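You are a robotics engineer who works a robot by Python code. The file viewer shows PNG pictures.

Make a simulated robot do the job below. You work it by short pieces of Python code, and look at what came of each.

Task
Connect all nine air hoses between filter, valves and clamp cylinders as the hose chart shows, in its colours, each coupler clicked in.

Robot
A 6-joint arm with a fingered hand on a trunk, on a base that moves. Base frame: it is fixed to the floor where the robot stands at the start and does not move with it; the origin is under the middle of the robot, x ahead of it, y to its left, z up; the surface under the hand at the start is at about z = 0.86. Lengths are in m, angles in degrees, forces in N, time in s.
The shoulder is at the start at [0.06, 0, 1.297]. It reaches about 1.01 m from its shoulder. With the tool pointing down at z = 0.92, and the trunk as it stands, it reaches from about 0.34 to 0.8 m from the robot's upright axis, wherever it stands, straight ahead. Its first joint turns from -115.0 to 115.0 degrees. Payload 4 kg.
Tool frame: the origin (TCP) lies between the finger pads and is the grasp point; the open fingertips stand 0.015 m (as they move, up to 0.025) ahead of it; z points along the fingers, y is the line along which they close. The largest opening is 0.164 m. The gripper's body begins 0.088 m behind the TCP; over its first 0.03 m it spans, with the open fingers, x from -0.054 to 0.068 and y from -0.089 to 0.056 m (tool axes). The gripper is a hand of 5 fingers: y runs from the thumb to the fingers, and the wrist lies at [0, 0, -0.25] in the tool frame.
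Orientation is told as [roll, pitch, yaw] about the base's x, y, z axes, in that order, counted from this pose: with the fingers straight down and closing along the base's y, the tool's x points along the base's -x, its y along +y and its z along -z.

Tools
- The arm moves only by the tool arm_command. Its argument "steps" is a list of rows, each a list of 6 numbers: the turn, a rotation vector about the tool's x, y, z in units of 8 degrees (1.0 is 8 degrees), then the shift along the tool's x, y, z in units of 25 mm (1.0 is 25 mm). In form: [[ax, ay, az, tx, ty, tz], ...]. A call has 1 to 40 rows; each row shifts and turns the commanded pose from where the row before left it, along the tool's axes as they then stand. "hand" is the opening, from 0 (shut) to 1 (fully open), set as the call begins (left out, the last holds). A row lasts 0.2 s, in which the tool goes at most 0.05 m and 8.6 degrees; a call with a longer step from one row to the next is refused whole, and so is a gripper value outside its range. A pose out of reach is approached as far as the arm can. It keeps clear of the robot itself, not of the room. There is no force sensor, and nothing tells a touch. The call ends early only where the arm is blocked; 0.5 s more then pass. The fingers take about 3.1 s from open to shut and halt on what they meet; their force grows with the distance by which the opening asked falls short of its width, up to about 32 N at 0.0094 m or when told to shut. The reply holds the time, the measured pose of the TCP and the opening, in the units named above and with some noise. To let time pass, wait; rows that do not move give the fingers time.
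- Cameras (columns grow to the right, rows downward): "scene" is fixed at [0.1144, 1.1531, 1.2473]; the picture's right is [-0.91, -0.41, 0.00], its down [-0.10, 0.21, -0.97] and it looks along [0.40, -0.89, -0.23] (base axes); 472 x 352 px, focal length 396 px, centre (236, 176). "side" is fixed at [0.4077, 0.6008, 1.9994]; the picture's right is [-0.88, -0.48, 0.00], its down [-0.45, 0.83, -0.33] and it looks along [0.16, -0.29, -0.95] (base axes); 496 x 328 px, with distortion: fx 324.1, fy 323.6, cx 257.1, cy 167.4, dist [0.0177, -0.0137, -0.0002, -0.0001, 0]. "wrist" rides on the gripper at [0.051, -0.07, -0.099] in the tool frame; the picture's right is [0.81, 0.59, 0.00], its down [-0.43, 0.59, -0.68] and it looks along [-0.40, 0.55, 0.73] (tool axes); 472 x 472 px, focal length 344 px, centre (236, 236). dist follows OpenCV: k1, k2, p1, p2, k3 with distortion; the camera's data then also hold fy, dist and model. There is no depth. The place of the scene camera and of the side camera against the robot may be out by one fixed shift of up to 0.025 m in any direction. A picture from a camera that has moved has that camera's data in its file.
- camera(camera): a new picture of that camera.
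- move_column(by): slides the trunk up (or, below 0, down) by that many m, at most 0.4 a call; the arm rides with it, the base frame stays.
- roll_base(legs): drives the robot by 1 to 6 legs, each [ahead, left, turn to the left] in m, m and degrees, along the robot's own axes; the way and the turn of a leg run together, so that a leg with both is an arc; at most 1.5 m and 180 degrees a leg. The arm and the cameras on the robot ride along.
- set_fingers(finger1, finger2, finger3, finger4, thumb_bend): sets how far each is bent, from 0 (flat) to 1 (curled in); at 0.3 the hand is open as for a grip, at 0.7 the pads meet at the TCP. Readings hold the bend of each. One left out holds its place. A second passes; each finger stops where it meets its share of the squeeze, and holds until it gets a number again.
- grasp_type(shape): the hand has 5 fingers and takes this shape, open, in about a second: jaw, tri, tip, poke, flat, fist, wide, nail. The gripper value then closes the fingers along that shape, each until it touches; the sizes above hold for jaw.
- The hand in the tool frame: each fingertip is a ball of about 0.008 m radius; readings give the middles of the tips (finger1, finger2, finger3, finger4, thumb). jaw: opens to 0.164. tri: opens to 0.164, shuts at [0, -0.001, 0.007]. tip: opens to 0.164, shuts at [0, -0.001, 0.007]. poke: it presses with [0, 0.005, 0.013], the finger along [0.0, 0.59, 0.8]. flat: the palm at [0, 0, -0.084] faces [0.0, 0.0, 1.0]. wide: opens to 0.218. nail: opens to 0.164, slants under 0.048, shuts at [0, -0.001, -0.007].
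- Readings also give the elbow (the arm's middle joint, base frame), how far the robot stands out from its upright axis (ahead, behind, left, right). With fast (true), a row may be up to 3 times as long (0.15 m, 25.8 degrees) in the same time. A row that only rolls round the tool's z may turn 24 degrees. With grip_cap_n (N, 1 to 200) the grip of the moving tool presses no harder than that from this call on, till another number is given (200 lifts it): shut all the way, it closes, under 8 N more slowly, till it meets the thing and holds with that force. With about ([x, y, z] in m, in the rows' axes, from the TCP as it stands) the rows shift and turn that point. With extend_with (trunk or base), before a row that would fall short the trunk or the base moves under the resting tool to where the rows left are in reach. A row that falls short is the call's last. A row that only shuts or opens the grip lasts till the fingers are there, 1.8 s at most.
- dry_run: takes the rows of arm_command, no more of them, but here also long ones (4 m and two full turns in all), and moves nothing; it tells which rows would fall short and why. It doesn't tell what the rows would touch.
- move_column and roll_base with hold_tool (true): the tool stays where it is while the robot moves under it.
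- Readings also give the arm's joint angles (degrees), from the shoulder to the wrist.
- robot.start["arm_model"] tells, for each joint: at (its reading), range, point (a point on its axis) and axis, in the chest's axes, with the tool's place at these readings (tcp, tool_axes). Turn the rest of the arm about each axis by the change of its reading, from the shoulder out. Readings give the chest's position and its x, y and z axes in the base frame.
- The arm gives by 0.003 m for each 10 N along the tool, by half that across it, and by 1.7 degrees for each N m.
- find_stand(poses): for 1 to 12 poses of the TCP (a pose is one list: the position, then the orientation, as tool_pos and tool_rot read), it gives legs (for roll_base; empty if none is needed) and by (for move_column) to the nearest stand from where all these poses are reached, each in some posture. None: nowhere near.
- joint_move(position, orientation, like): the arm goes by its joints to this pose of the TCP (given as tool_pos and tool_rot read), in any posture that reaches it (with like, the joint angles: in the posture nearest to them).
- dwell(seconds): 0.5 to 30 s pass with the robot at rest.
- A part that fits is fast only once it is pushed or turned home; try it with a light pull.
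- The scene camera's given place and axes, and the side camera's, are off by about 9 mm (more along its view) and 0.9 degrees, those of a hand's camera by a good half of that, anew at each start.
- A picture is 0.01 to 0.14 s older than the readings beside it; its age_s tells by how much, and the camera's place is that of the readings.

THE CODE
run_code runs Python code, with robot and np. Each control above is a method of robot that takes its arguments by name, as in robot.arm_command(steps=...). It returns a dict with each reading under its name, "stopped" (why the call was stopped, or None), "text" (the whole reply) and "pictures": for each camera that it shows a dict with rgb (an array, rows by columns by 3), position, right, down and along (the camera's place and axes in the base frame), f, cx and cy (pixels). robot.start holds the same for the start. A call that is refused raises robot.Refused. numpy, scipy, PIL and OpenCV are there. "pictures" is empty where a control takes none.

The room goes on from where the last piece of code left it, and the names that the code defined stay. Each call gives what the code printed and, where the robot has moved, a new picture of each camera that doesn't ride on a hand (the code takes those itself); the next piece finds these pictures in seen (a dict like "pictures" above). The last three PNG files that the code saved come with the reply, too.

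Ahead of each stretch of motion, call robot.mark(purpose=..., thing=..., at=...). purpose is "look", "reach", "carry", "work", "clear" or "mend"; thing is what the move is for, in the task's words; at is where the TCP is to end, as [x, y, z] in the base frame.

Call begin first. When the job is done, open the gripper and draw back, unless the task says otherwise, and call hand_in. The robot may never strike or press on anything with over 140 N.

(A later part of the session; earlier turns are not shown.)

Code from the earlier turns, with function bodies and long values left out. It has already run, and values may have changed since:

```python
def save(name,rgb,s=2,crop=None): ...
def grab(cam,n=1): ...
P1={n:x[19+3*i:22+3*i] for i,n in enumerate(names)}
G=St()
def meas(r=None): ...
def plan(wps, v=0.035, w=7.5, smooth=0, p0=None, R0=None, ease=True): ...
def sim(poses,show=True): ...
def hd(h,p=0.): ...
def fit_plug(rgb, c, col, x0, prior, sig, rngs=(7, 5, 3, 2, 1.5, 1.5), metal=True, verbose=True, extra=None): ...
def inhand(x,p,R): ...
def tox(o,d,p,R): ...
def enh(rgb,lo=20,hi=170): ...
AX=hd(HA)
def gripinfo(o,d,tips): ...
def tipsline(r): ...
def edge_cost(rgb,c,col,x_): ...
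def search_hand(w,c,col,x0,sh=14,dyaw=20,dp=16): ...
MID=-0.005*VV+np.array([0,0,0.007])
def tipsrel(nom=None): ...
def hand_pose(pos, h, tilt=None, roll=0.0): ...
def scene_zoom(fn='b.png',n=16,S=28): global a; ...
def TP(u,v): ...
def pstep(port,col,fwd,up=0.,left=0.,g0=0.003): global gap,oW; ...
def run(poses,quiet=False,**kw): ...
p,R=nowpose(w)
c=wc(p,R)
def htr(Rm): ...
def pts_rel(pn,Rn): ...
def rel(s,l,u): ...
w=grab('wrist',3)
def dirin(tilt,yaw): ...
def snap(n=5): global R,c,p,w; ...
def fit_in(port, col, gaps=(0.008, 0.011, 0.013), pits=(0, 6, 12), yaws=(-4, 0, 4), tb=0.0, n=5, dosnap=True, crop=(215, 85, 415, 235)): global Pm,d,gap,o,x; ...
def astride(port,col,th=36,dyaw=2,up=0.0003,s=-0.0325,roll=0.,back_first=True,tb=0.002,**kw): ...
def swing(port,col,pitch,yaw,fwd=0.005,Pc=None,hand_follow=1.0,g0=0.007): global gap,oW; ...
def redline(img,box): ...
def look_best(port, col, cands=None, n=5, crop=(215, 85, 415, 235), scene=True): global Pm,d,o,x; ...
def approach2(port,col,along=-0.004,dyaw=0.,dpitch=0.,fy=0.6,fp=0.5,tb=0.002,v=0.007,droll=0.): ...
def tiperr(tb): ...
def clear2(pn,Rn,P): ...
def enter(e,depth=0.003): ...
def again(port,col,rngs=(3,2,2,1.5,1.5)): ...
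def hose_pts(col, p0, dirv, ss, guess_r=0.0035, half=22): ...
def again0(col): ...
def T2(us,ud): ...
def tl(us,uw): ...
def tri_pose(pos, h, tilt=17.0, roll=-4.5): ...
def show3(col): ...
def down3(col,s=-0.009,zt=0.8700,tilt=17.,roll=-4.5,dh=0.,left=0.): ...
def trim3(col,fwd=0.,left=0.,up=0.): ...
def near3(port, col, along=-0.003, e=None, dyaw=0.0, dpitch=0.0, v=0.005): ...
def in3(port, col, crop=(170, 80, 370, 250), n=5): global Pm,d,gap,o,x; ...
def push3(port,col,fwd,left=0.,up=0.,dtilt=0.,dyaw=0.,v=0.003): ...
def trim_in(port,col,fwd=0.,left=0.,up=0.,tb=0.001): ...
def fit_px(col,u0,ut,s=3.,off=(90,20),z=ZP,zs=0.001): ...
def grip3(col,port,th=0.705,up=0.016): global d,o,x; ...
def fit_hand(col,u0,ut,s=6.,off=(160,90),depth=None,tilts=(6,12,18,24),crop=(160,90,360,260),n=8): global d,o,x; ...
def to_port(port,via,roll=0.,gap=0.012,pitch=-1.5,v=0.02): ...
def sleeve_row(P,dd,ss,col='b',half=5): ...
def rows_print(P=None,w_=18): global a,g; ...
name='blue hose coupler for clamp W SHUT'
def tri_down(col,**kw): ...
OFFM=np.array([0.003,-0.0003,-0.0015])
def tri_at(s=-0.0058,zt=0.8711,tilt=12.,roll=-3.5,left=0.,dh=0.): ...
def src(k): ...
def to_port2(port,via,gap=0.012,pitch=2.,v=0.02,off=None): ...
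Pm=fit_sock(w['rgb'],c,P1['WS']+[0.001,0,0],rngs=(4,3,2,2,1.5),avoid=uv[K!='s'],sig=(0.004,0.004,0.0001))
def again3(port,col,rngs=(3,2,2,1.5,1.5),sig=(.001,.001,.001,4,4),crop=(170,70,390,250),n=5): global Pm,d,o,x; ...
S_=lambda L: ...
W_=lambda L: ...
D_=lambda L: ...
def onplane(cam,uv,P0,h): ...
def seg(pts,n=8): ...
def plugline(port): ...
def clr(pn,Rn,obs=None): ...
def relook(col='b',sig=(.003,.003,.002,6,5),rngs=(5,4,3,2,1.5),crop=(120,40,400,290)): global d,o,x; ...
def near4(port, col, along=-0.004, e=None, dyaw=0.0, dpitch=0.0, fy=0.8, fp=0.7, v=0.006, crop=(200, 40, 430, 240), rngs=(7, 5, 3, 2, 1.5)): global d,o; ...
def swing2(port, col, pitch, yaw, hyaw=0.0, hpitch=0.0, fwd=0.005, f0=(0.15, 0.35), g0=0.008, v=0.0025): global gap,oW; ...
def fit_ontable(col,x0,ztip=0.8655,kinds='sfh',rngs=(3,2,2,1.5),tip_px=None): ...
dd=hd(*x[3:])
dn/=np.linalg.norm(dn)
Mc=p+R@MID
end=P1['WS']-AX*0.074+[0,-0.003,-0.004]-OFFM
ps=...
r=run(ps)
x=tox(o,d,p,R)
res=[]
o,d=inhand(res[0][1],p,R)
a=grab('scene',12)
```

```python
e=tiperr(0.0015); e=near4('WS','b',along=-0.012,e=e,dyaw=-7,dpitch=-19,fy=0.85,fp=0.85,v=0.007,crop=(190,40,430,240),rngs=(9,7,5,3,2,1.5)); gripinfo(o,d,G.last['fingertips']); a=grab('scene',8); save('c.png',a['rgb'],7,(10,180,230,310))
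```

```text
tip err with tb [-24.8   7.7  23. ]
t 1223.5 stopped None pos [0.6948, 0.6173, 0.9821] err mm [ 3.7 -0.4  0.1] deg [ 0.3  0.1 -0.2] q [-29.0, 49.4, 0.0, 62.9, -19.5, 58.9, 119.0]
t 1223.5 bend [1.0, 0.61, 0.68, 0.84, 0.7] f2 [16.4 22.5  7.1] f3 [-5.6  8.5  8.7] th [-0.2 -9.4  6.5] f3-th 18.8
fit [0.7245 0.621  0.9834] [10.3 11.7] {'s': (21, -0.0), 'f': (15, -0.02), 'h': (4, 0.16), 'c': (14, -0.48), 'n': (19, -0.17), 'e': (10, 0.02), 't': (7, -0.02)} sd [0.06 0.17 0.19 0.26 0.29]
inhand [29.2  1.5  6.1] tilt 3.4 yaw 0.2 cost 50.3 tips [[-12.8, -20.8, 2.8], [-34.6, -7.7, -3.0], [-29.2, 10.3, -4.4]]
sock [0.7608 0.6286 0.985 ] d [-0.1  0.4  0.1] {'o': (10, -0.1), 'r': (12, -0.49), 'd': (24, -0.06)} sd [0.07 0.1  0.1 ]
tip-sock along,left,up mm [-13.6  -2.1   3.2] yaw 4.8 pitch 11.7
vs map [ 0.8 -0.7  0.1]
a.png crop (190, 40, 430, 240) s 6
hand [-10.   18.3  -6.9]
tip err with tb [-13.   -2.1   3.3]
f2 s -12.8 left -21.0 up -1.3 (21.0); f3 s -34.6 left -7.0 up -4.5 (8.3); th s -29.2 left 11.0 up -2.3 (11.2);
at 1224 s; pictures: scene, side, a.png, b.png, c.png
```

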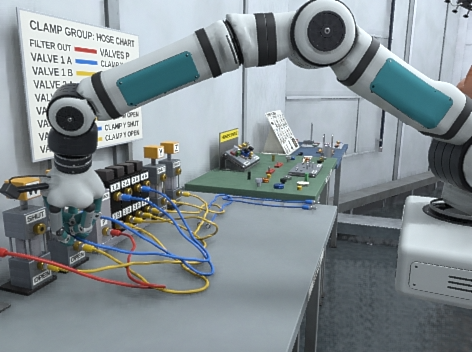

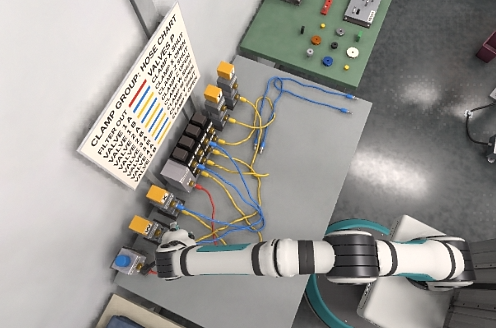

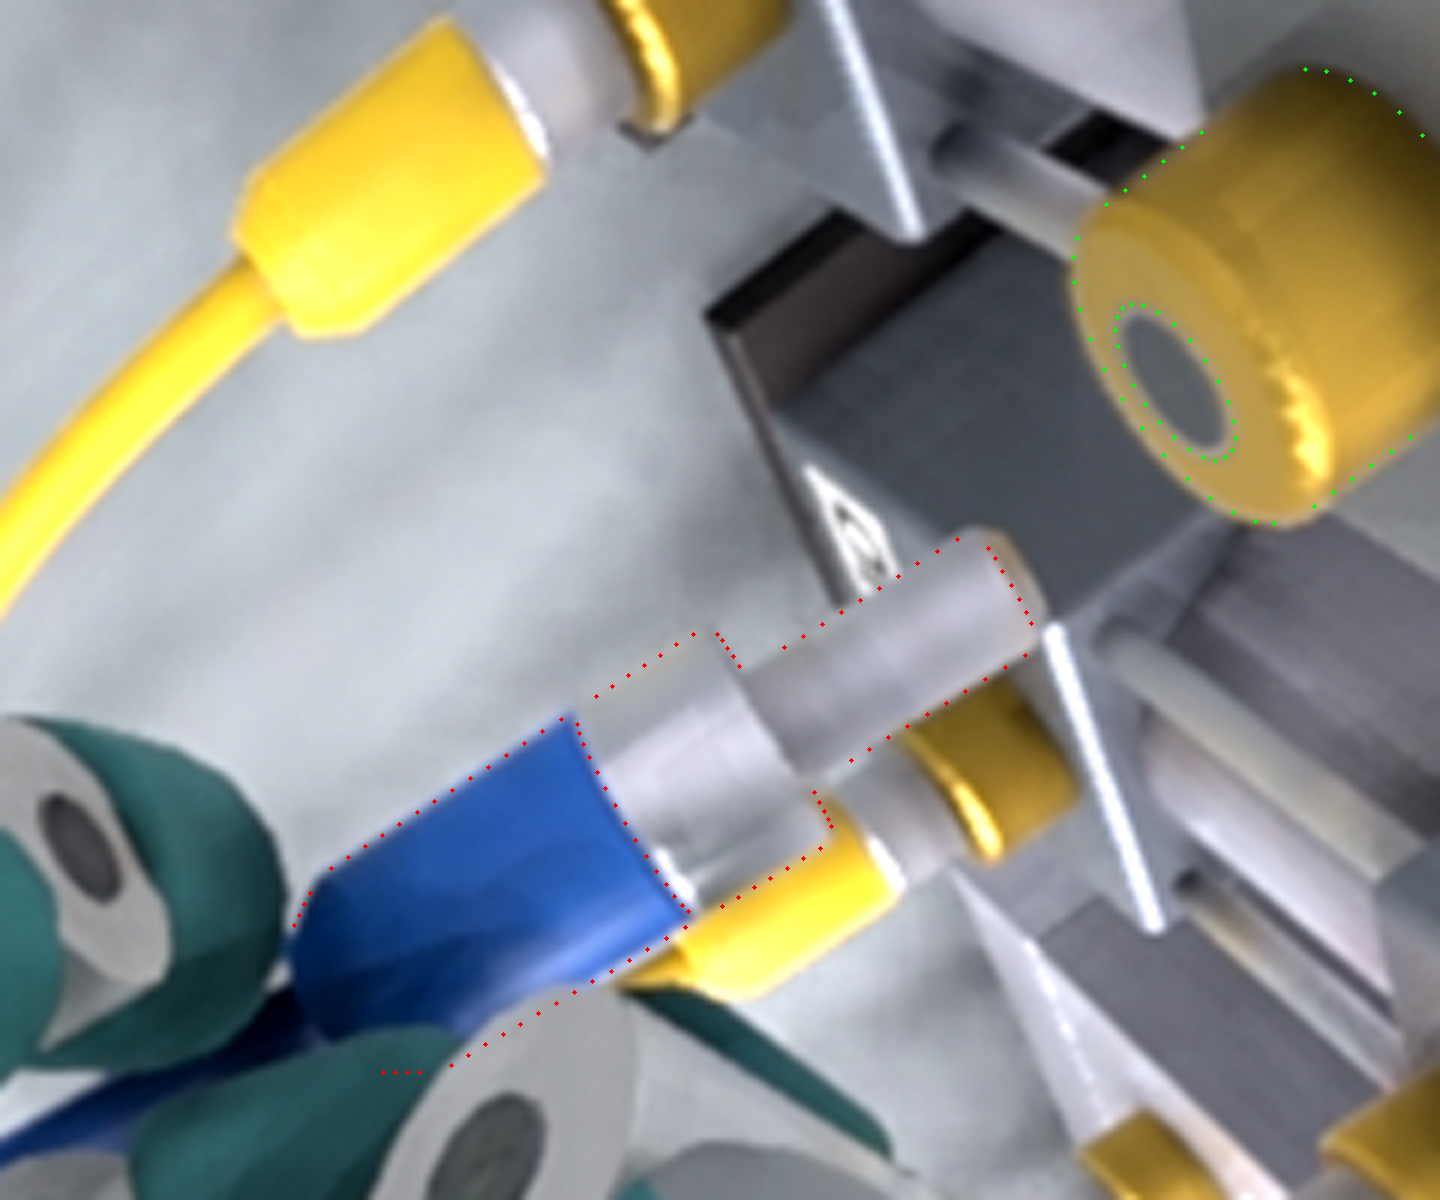

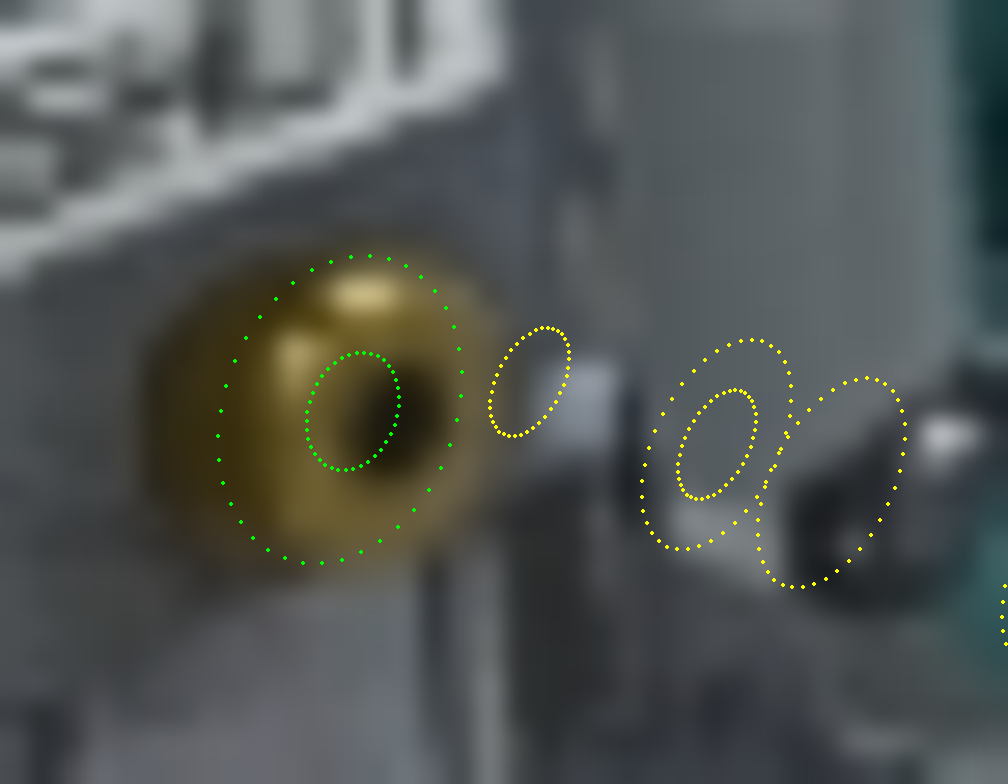

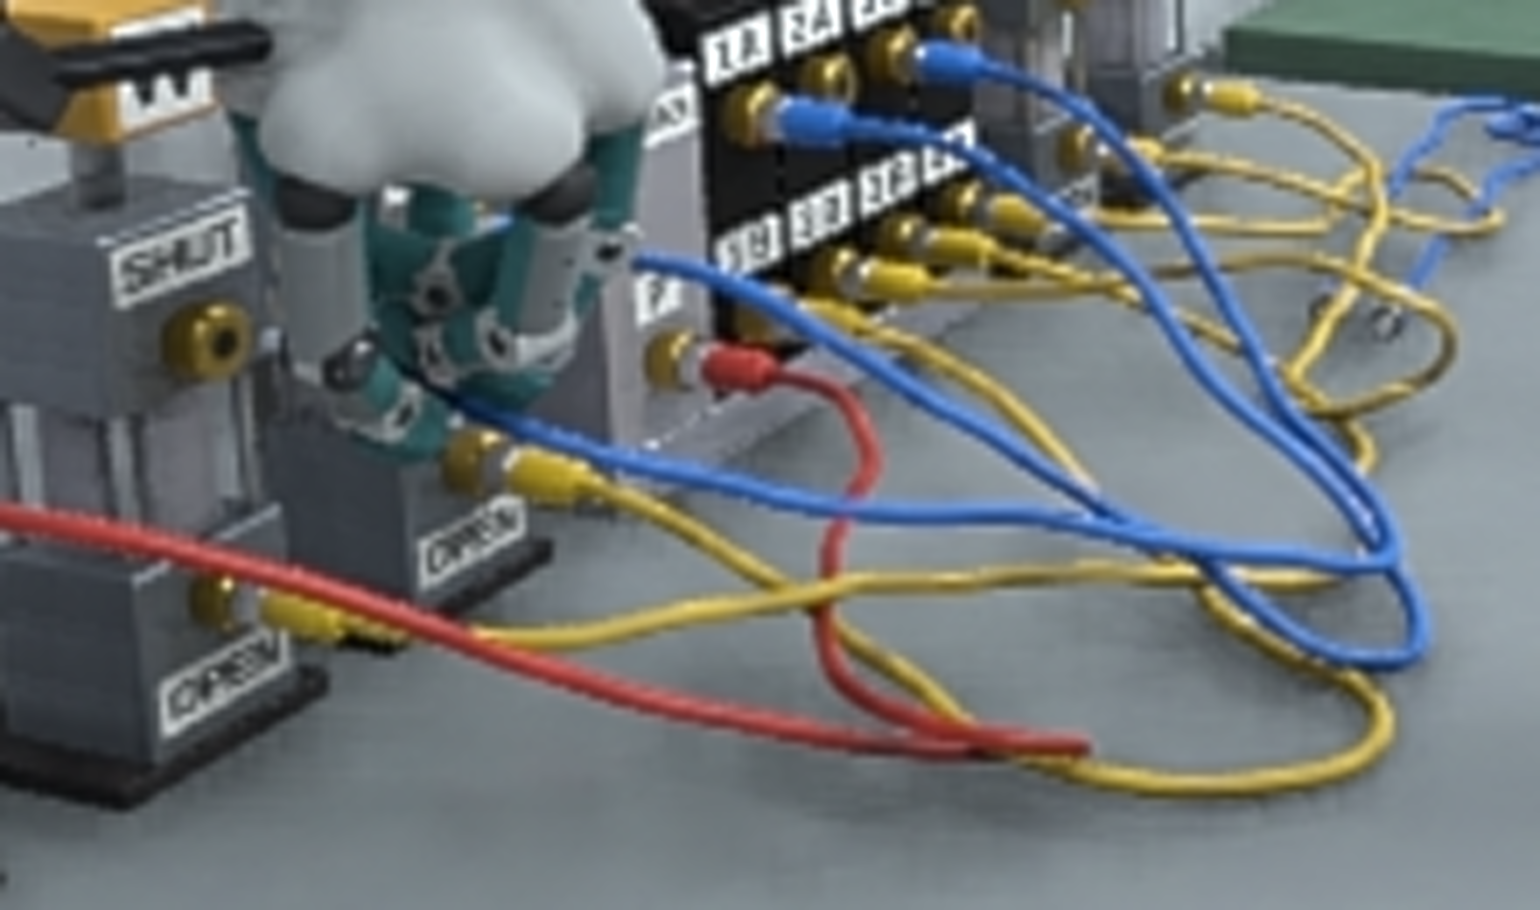

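```python
for h_,t_,rl in ((2,18,-7),(2,13,-7),(2,13,0),(2,10,2),(-8,13,-4)):
    Q,e_=sim(plan([hand_pose(Pm-AX*0.035-OFFM,h_,t_,rl)]),show=False); print(h_,t_,rl,Q[-1].round(0),round(e_,2),{k:v for k,v in clr(*hand_pose(Pm-AX*0.040,h_,t_,rl)).items() if v[0]<15})
P1['WS']=Pm.copy(); e=tiperr(0.002)
e=near4('WS','b',along=-0.0045,e=e,dyaw=-1,dpitch=-4,fy=0.85,fp=0.65,v=0.004,crop=(200,60,430,250),rngs=(5,4,3,2,1.5)); gripinfo(o,d,G.last['fingertips']); rows_print()
```

```text
2 18 -7 [-28.  53.   0.  55. -16.  59. 103.] 0.0 {'WSs': (6, 'f2'), 'face': (10, 'f2')}
2 13 -7 [-27.  57.   0.  46. -13.  68. 100.] 0.0 {'WSs': (5, 'f2'), 'face': (4, 'f2')}
2 13 0 [-25.  54.   0.  52.  -6.  62.  97.] 0.0 {'WSs': (5, 'f2'), 'face': (5, 'f2')}
2 10 2 [-24.  56.   0.  48.  -2.  66.  95.] 0.0 {'WSs': (5, 'f2'), 'face': (2, 'f2')}
-8 13 -4 [-27.  58.   0.  45. -11.  69. 110.] 0.0 {'WSs': (10, 'f2'), 'face': (10, 'f1')}
tip err with tb [-12.9  -3.4   1.8]
t 1224.6 stopped None pos [0.7019, 0.6223, 0.9828] err mm [ 3.  -0.4  0.2] deg [-0.  -0.1 -0.1] q [-28.7, 54.6, 0.0, 53.2, -17.1, 66.7, 116.2]
t 1224.6 bend [1.0, 0.61, 0.68, 0.84, 0.7] f2 [16.4 22.5  7.1] f3 [-5.6  8.5  8.7] th [-0.2 -9.4  6.5] f3-th 18.8
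fit [0.7316 0.625  0.9832] [9.6 8.6] {'s': (20, -0.06), 'f': (15, 0.0), 'h': (4, 0.74), 'c': (14, -0.81), 'n': (19, -0.19), 'e': (10, 0.07), 't': (7, -0.02)} sd [0.05 0.19 0.2  0.27 0.28]
inhand [29.3  1.5  5.3] tilt 2.6 yaw 0.3 cost 59.6 tips [[-12.9, -21.0, 2.3], [-34.7, -7.8, -3.4], [-29.3, 10.2, -4.9]]
sock [0.7596 0.628  0.9852] d [-0.1 -0.1  0.2] {'o': (11, -0.16), 'r': (10, -0.17), 'd': (15, -0.21)} sd [0.06 0.11 0.11]
tip-sock along,left,up mm [-4.5  1.4  1.6] yaw 4.1 pitch 8.6
vs map [-1.3 -0.6  0.2]
a.png crop (200, 60, 430, 250) s 6
hand [-10.4  14.7  -8.4]
tip err with tb [-3.9  1.4  1.7]
f2 s -12.9 left -21.0 up -2.1 (21.1); f3 s -34.7 left -7.0 up -4.9 (8.5); th s -29.3 left 11.0 up -2.7 (11.3); 
socket [ 41.35 228.81] axis [(0.024, [42.53, 228.53]), (0.016, [46.09, 229.55]), (0.005, [51.02, 230.95]), (-0.019, [61.88, 234.04])]
     [37 38 39 40 41 42 43 44 45 46 47 48 49 50 51 52 53 54]
223 [ 45  48  51  61  75  88  87  88  91  93  96  99 102 103 104 110 118 109]
224 [ 38  42  65 102  97  89  87  88  91  94  96 100 103 103 104 110 117 114]
225 [ 38  45  55  72  71  73  89  88  91  93  96  99 103 104 105 111 119 113]
226 [ 46  78  72  66  63  61  91  90  91  93  95  98 103 104 105 112 107  94]
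227 [ 54  81  68  59  36  33  75  90  91  93  95  99 104 107 104  95  64  64]
228 [ 55  74  68  48  20  33  65  93  91  92  96 100 105 100  74  61  72 121]
229 [ 52  66  69  38  16  27  42  93  90  90  94 100  98  58  43  60 123  84]
230 [53 65 68 42 20 29 35 82 93 91 93 90 61 34 42 52 77 64]
231 [ 49  64  67  58  49  48  38  83 127 117 110  97  41  43  46  56  69  67]
232 [ 47  68  67  68  70  72  54  60 124 122 119  97  46  80  52  57  71  66]
233 [ 52  57  59  68  71  75  70  87  90 104 112  95  42  39  40  46  51  52]
234 [53 57 73 80 87 88 62 94 84 53 68 88 71 43 40 43 47 62]
at 1225 s; pictures: scene, side, a.png, b.png
```

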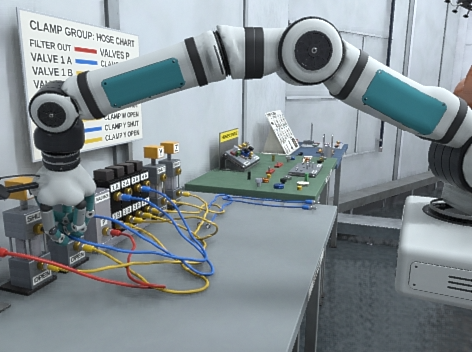

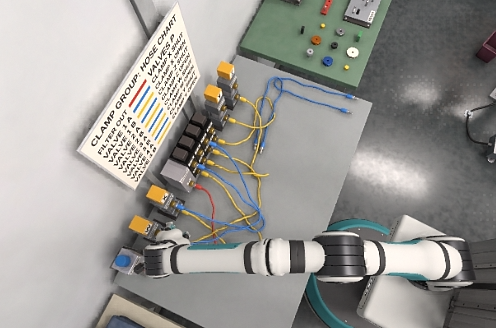

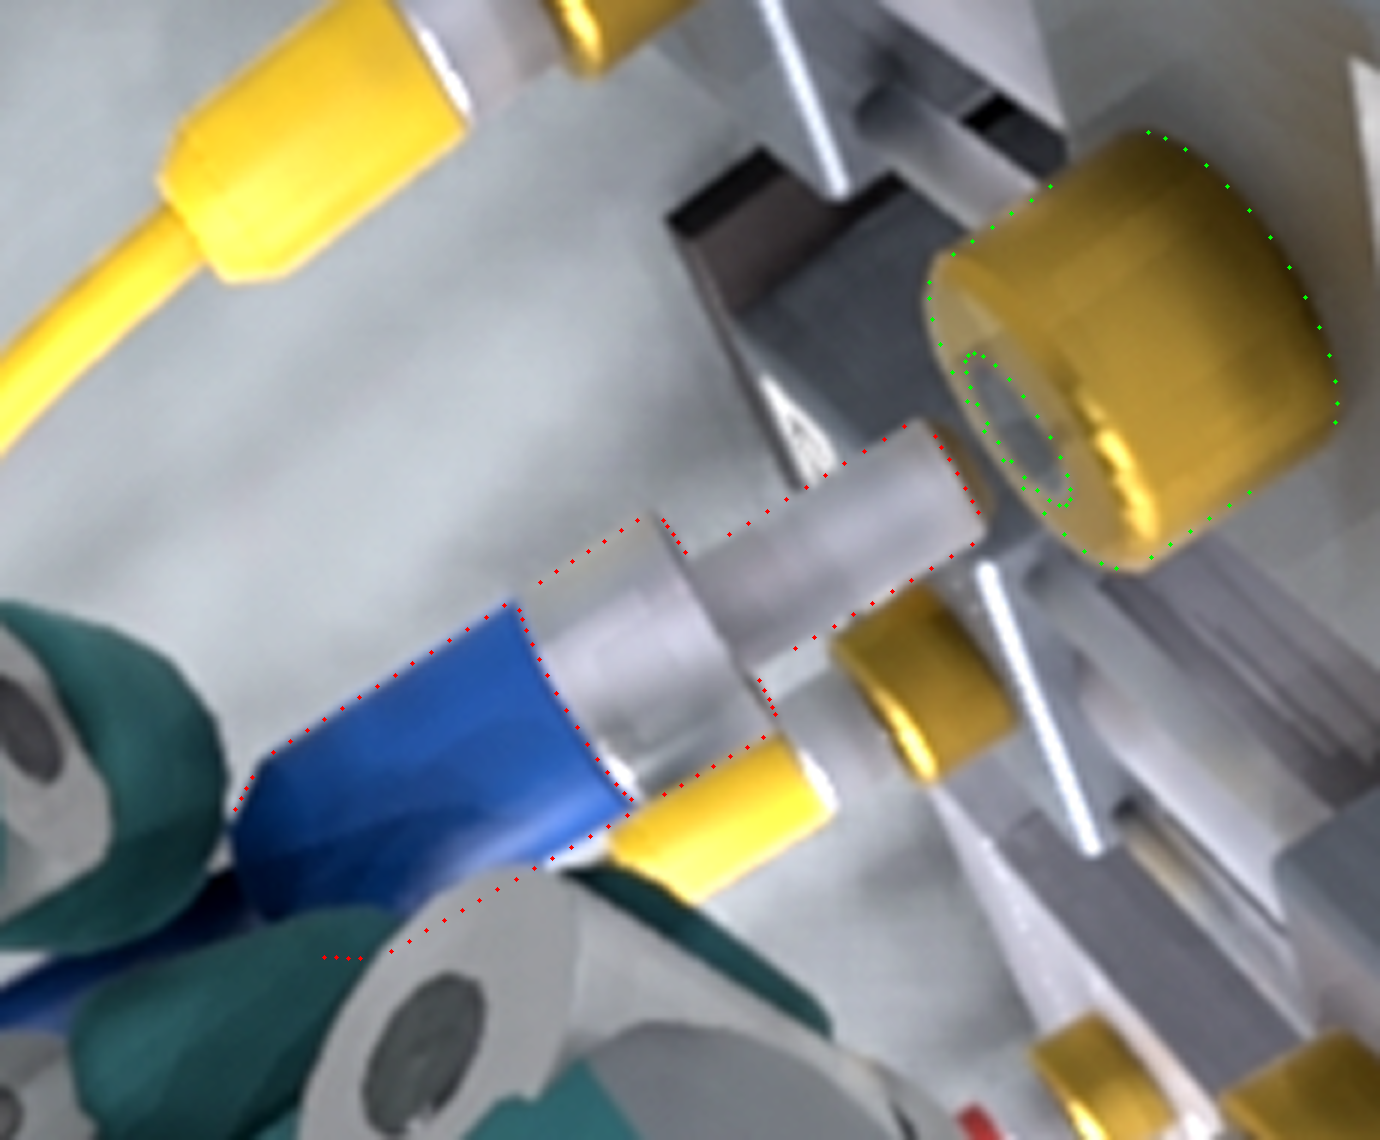

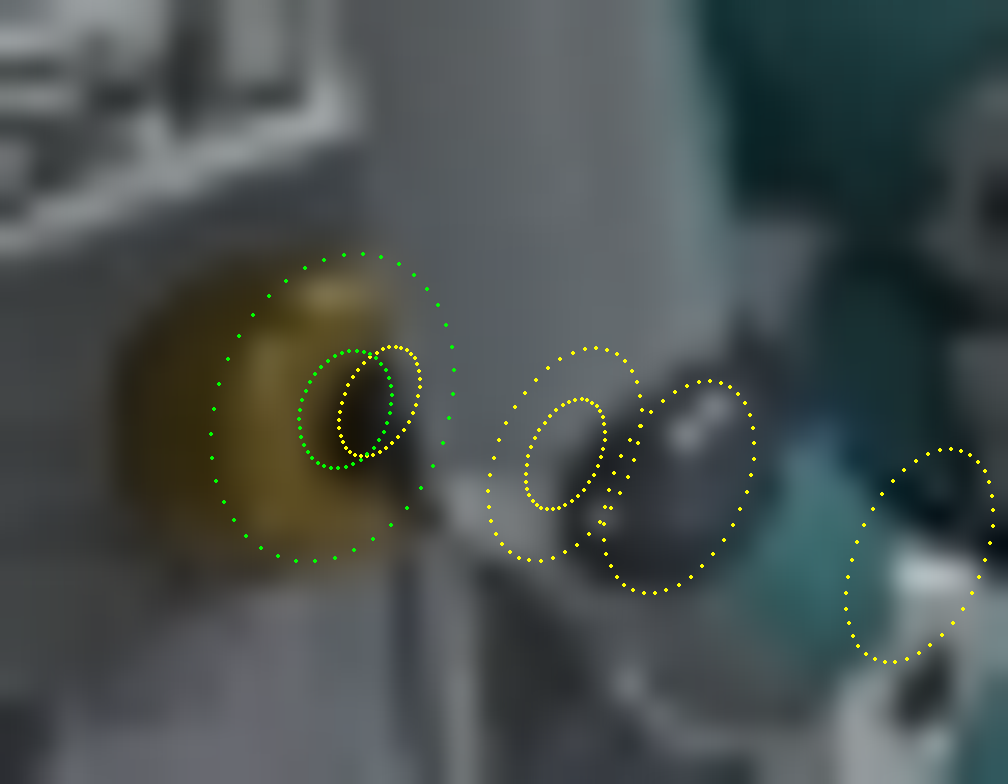

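```python
e=tiperr(0.0014); enter(e,0.0036)
fit_in('WS','b',gaps=(0.012,),pits=(5,9),yaws=(0,4),tb=0.0014,crop=(180,70,410,250)); print(tipsrel().round(1).tolist(), ((p-G.p)*1e3).round(1))
```

```text
tip err with tb [-3.9  0.4  0.7]
t 1225.8 stopped None pos [0.7097, 0.6225, 0.9816] err mm [ 3.2 -0.5 -0.3] deg [-0.  -0.2 -0.1] q [-28.4, 56.1, 0.0, 50.5, -16.9, 67.7, 115.6]
t 1225.8 bend [1.0, 0.61, 0.68, 0.84, 0.7] f2 [16.4 22.5  7.1] f3 [-5.6  8.5  8.7] th [-0.2 -9.4  6.5] f3-th 18.8
IN WS gap 12.3 yaw 4.3 pitch 8.3 cost 39.5 inhand [28.8  1.6  5.8]
f2 s -12.5 left -20.9 up -1.6 (20.9); f3 s -34.3 left -6.7 up -4.6 (8.1); th s -28.8 left 11.2 up -2.4 (11.5); 
a.png crop (180, 70, 410, 250) s 5
[[-12.5, -20.7, 2.7], [-34.3, -7.5, -3.1], [-28.8, 10.5, -4.7]] [3.3 0.1 0.2]
at 1226 s; pictures: scene, side, a.png
```

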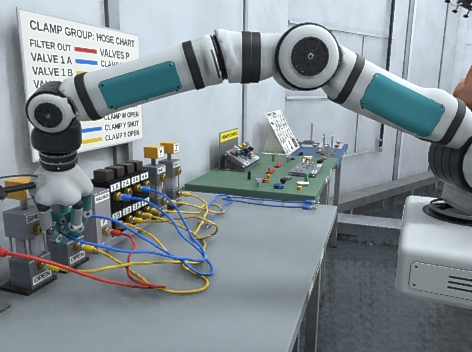

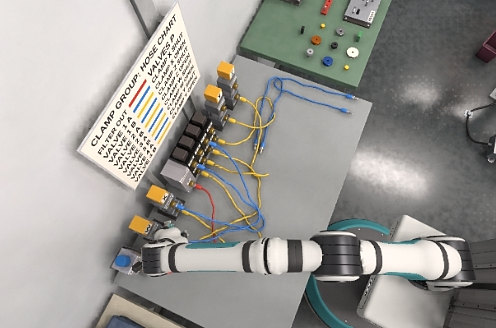

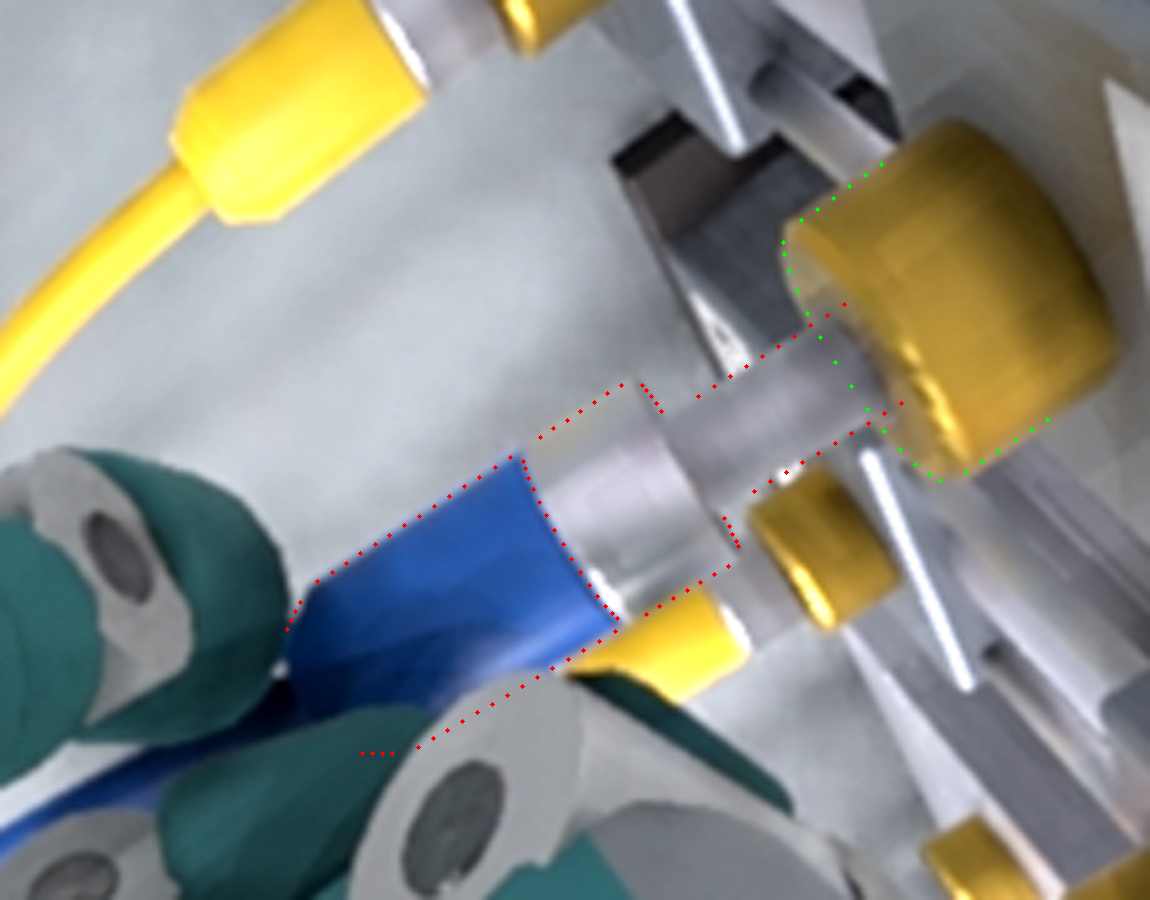

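```python
swing2('WS','b',pitch=7.5,yaw=3.5,hyaw=9,hpitch=3,fwd=0.003,f0=(0.25,0.55),g0=0.011); print(tipsrel().round(1).tolist())
```

```text
t 1227.0 stopped None pos [0.7101, 0.6242, 0.989] err mm [ 2.5 -2.3  0.1] deg [ 0.1  0.  -0.1] q [-28.4, 51.5, 0.0, 58.1, -17.5, 59.8, 108.6]
t 1227.0 bend [1.0, 0.61, 0.68, 0.84, 0.7] f2 [16.4 22.5  7.1] f3 [-5.6  8.5  8.7] th [-0.2 -9.4  6.5] f3-th 18.8
SEAT WS collar gap 10.8 mm yaw 2.3 pitch 2.4 sock in tool [45.7  9.5 17.5] plug in tool [26.9  6.3 11.8] n 51
f2 s -8.9 left -17.5 up 3.4 (17.8); f3 s -31.7 left -7.2 up -4.2 (8.3); th s -29.6 left 11.4 up -2.2 (11.6); 
lag -2.3 hand [-1.8 17.5 -7.5]
[[-8.9, -16.8, 5.8], [-31.7, -7.7, -3.2], [-29.6, 11.0, -3.7]]
at 1227 s; pictures: scene, side, a.png, b.png
```

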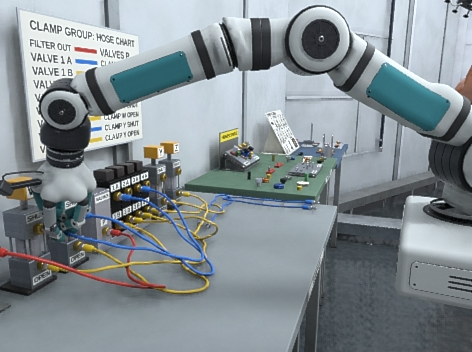

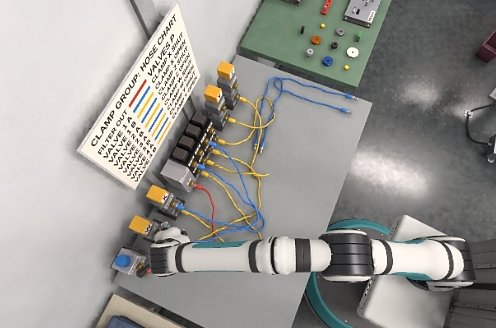

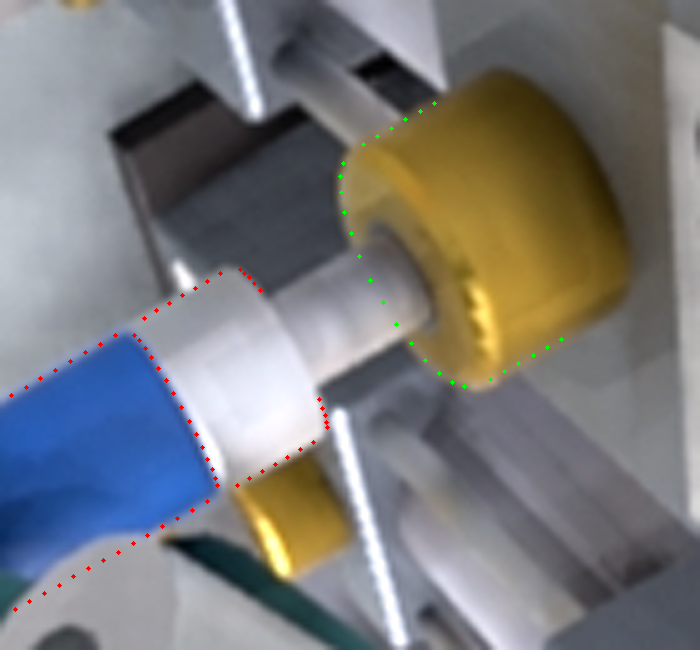

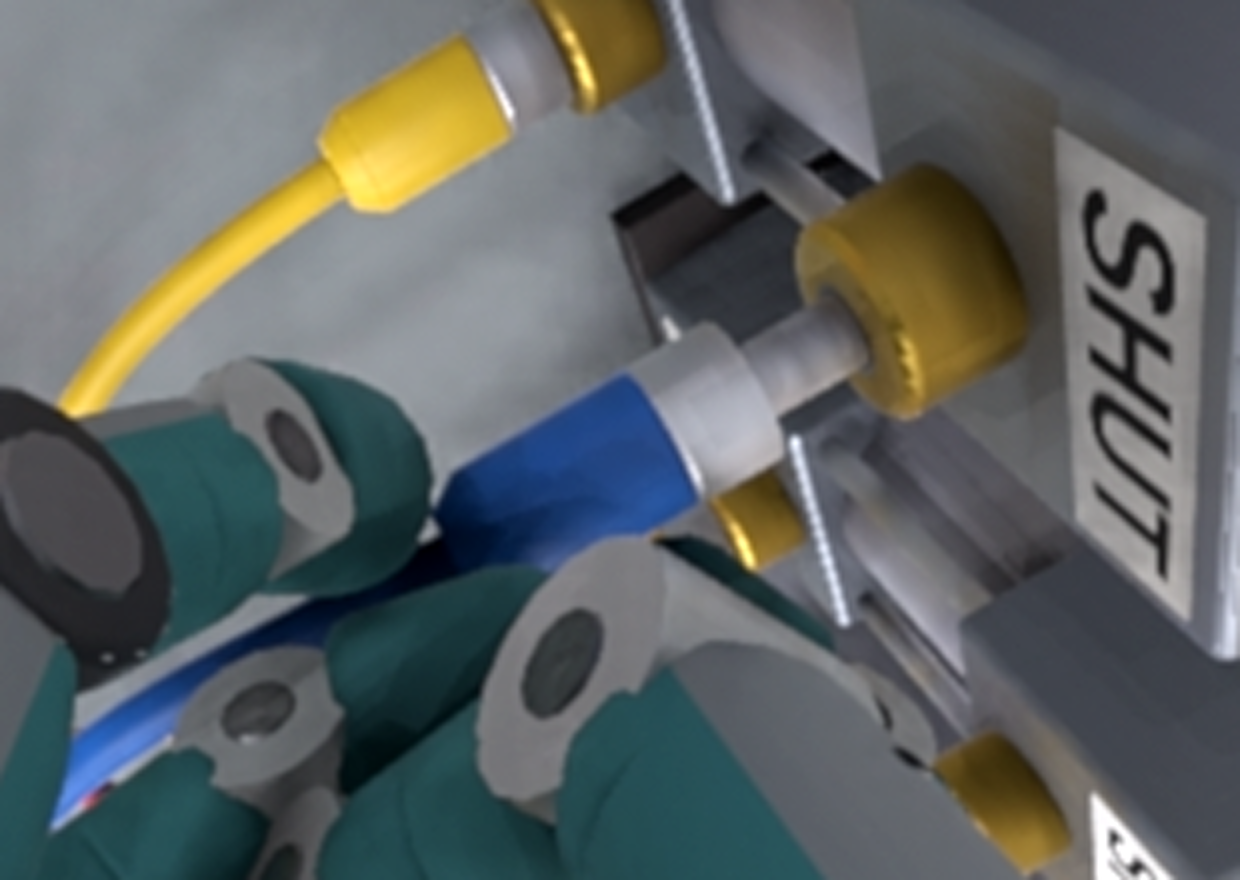

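```python
pstep('WS','b',0.006,up=0.0012,left=0.0014,g0=0.007); print(tipsrel().round(1).tolist())
```

```text
t 1228.0 stopped None pos [0.7159, 0.6284, 0.99] err mm [ 2.5 -0.1 -0.1] deg [ 0.2  0.  -0.1] q [-28.4, 52.8, 0.0, 55.6, -17.2, 60.9, 108.2]
t 1228.0 bend [1.0, 0.61, 0.68, 0.84, 0.7] f2 [16.4 22.5  7.1] f3 [-5.8  7.3  8.3] th [-0.4 -9.3  6. ] f3-th 17.6
SEAT WS collar gap 7.0 mm yaw -1.0 pitch -1.5 sock in tool [39.4 11.  18. ] plug in tool [25.1  6.9 11.3] n 45
f2 s -6.5 left -16.9 up 2.9 (17.1); f3 s -29.7 left -6.6 up -6.3 (9.1); th s -28.4 left 10.8 up -4.1 (11.5); 
lag -2.5
[[-6.5, -16.4, 5.0], [-29.7, -7.4, -5.4], [-28.4, 10.2, -5.4]]
at 1228 s; pictures: scene, side, a.png, b.png
```

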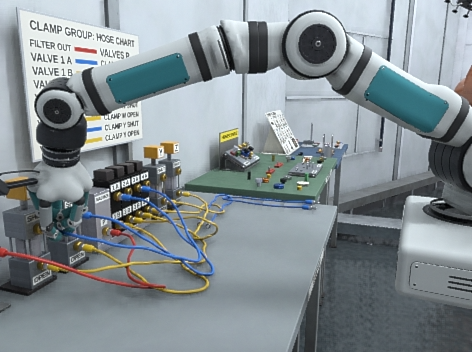

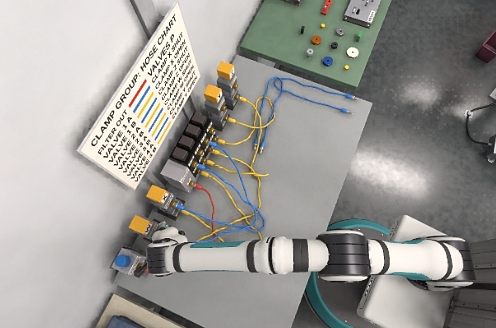

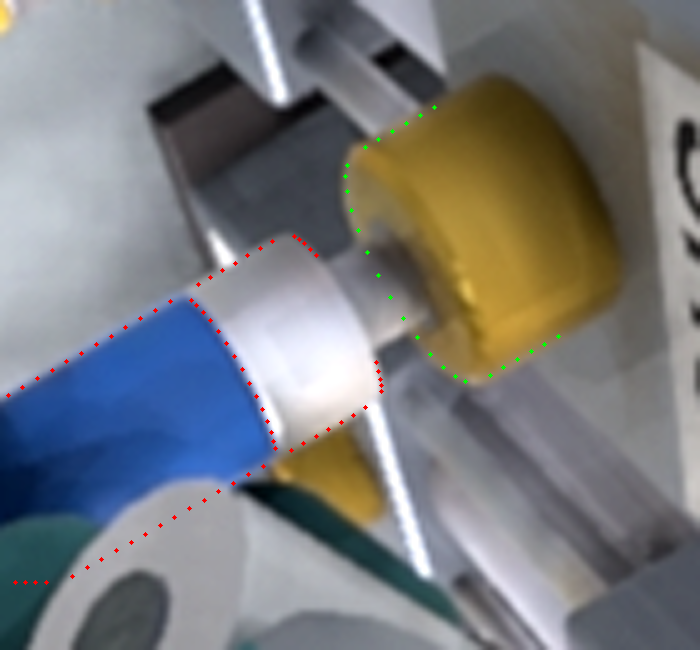

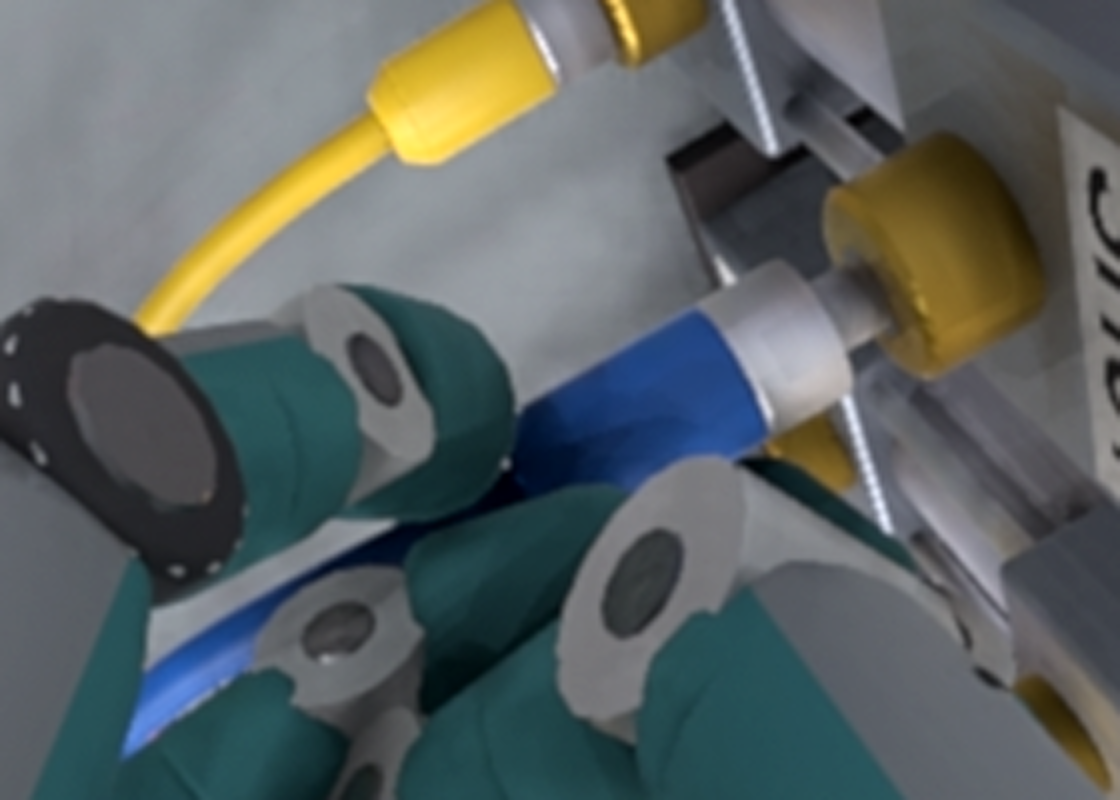

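```python
pstep('WS','b',0.010,up=0.0025,left=-0.0004,g0=0.001); print(tipsrel().round(1).tolist())
```

```text
t 1229.3 stopped None pos [0.7216, 0.63, 0.9887] err mm [-1.8  1.  -3.9] deg [0.1 0.4 0. ] q [-28.2, 54.7, 0.0, 52.4, -16.7, 62.6, 107.2]
t 1229.3 bend [1.0, 0.61, 0.68, 0.84, 0.71] f2 [15.5 21.9  6.7] f3 [-6.7  7.8  7.6] th [-0.1 -6.5  4. ] f3-th 16.2
SEAT WS collar gap 6.2 mm yaw -0.1 pitch -2.9 sock in tool [34.9 12.2 16. ] plug in tool [21.1  9.3  9.6] n 33
f2 s -4.1 left -13.3 up 2.3 (13.5); f3 s -26.8 left -3.7 up -6.8 (7.8); th s -24.2 left 11.7 up -2.8 (12.0); 
lag 1.7
[[-4.1, -12.9, 4.0], [-26.8, -4.6, -6.3], [-24.2, 11.2, -4.3]]
at 1229 s; pictures: scene, side, a.png, b.png
```

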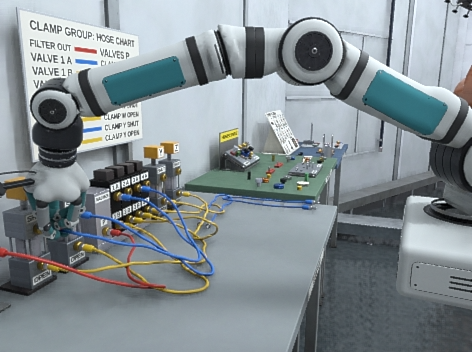

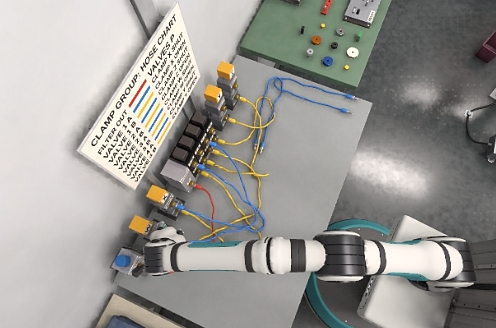

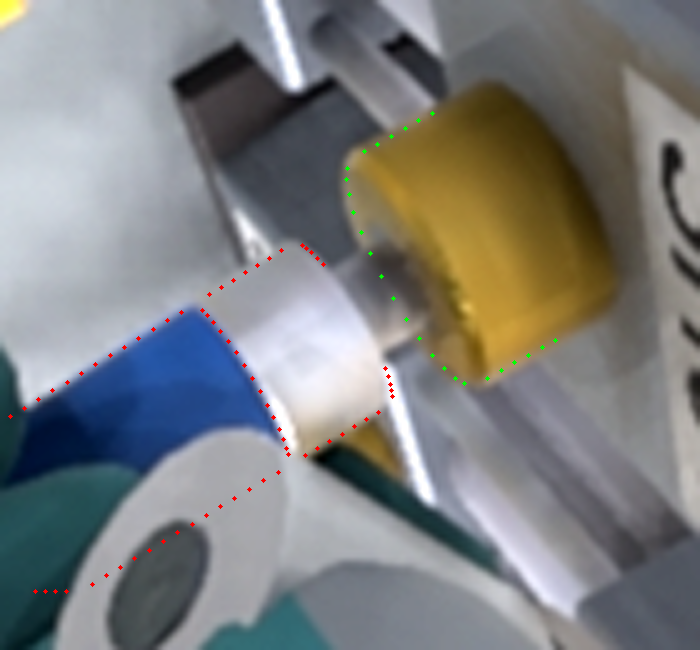

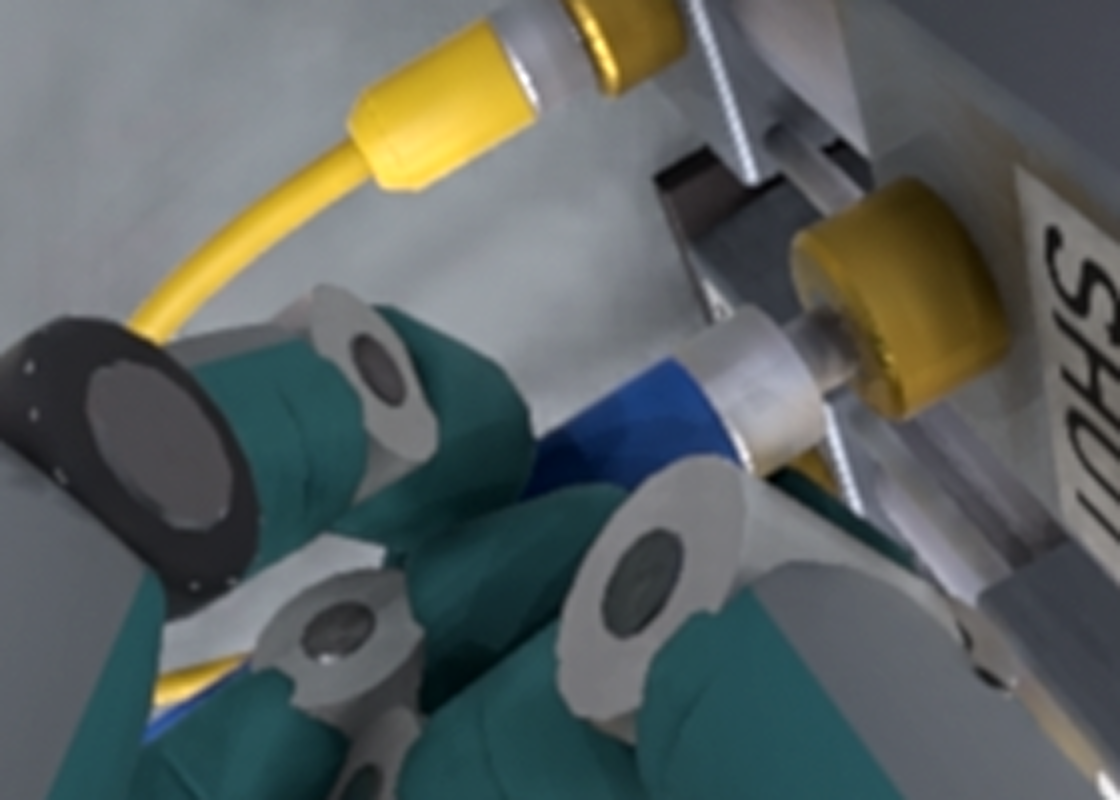

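```python
robot.mark(purpose='mend',thing=name,at=[float(v) for v in G.p-AX*0.008])
r=run(plan([(G.p-AX*0.008-[0,0,0.002],G.R)],v=0.003)); tipsline(r)
r=robot.set_fingers(finger3=0.66,thumb_bend=0.66); G.last=r; tipsline(r)
fit_in('WS','b',gaps=(0.0065,0.009),pits=(0,4),yaws=(0,),tb=0.001,crop=(170,70,410,250)); print(tipsrel().round(1).tolist())
```

```text
t 1230.4 stopped None pos [0.7189, 0.6283, 0.9882] err mm [ 3.5  0.  -2.4] deg [ 0.2  0.  -0.1] q [-28.3, 53.4, 0.0, 54.8, -17.1, 61.1, 107.9]
t 1230.4 bend [1.0, 0.61, 0.69, 0.84, 0.7] f2 [15.5 21.9  6.7] f3 [-6.4  8.6  7.2] th [-0.3 -6.5  3.9] f3-th 16.6
t 1231.6 bend [1.0, 0.61, 0.66, 0.84, 0.66] f2 [14.9 21.5  6.7] f3 [-8.8 12.5  6.6] th [  0.5 -15.9   5.5] f3-th 29.9
IN WS gap 6.2 yaw 3.0 pitch 2.3 cost 39.2 inhand [22.1  7.6 12.7]
f2 s -6.6 left -14.5 up 5.3 (15.4); f3 s -30.6 left -9.0 up -0.7 (9.0); th s -25.5 left 20.5 up 0.4 (20.5); 
a.png crop (170, 70, 410, 250) s 5
[[-6.6, -13.6, 7.2], [-30.6, -9.0, 0.6], [-25.5, 20.3, -2.5]]
at 1232 s; pictures: scene, side, a.png
```

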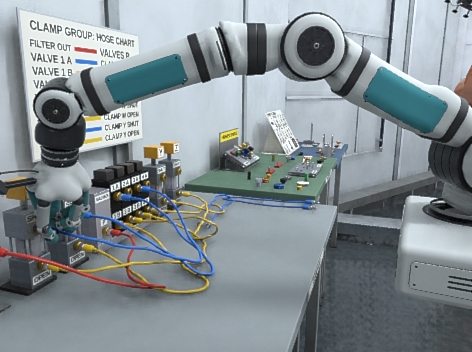

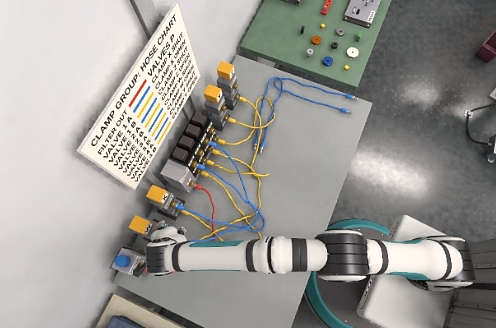

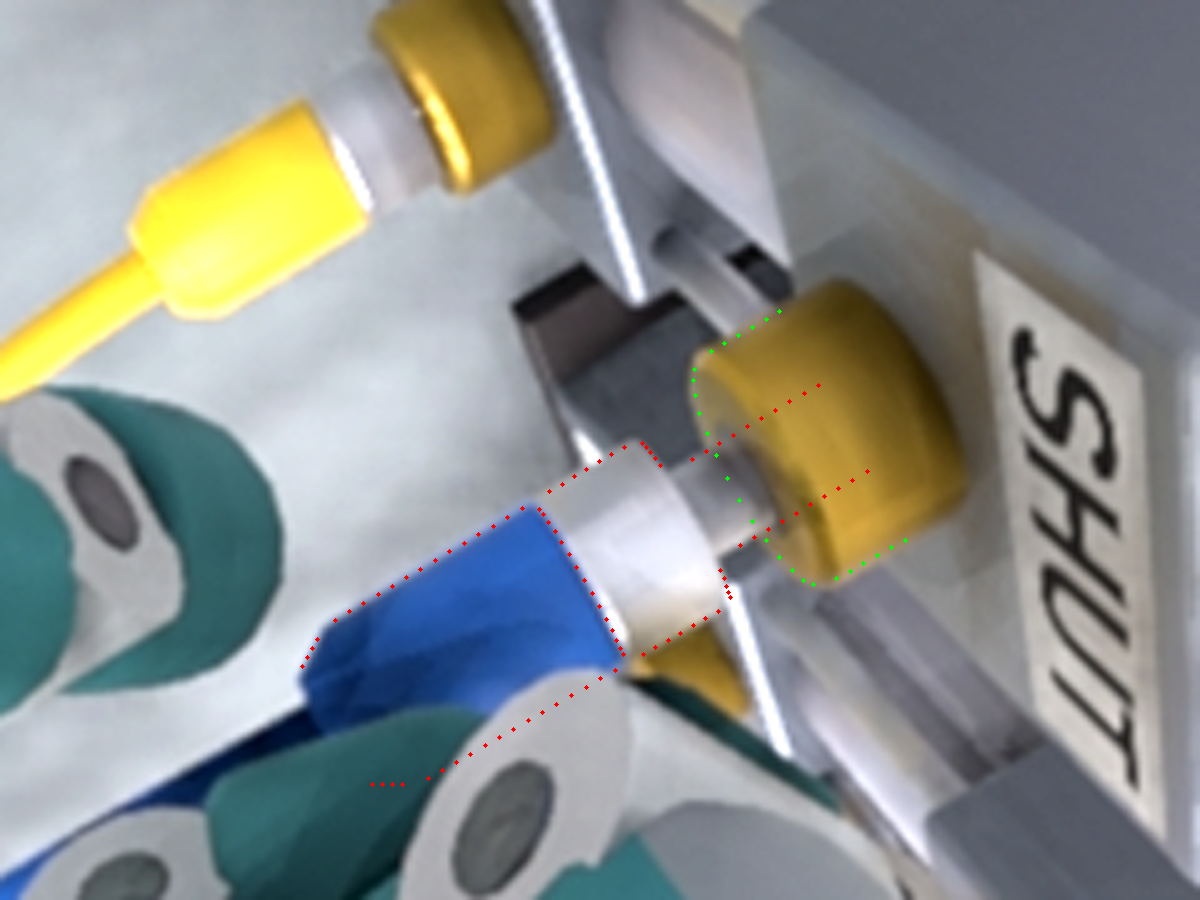

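```python
import inspect
robot.mark(purpose='reach',thing=name,at=[float(v) for v in G.p+[-0.004,-0.005,0]])
astride('WS','b',th=28,dyaw=2,up=0.001,s=-0.031,tb=0.001)
print(G.last['joints'] if 'joints' in G.last else G.last.keys())
```

```text
move [-4.2 -5.4  2.3]
t 1233.2 stopped None pos [0.7128, 0.6208, 0.9949] err mm [ 2.4 -0.7  2. ] deg [-0.1 -0.5 -0.1] q [-25.5, 40.7, 0.0, 78.6, -13.2, 33.8, 96.2]
t 1233.2 bend [1.0, 0.61, 0.66, 0.84, 0.66] f2 [14.9 21.5  6.7] f3 [-8.7 13.5  5.7] th [  0.5 -15.9   5.5] f3-th 30.8
IN WS gap 7.5 yaw 2.0 pitch 0.9 cost 21.7 inhand [23.3  8.  22.5]
f2 s -9.8 left -16.0 up 12.3 (20.2); f3 s -32.4 left -16.9 up 1.7 (17.0); th s -34.4 left 13.8 up 1.7 (13.9); 
a.png crop (170, 80, 400, 240) s 5
dict_keys(['stopped', 'text', 'clock', 'tool_pos', 'tool_rot', 'gripper_width', 'shape', 'bend', 'fingertips', 'joint angles', 'elbow', "joints allow a turn about the tool's z of", 'trunk travel left (down, up)', 'robot x, y, heading', 'stands out', 'chest position', 'chest axes', 'pictures'])
at 1233 s; pictures: scene, side, a.png
```

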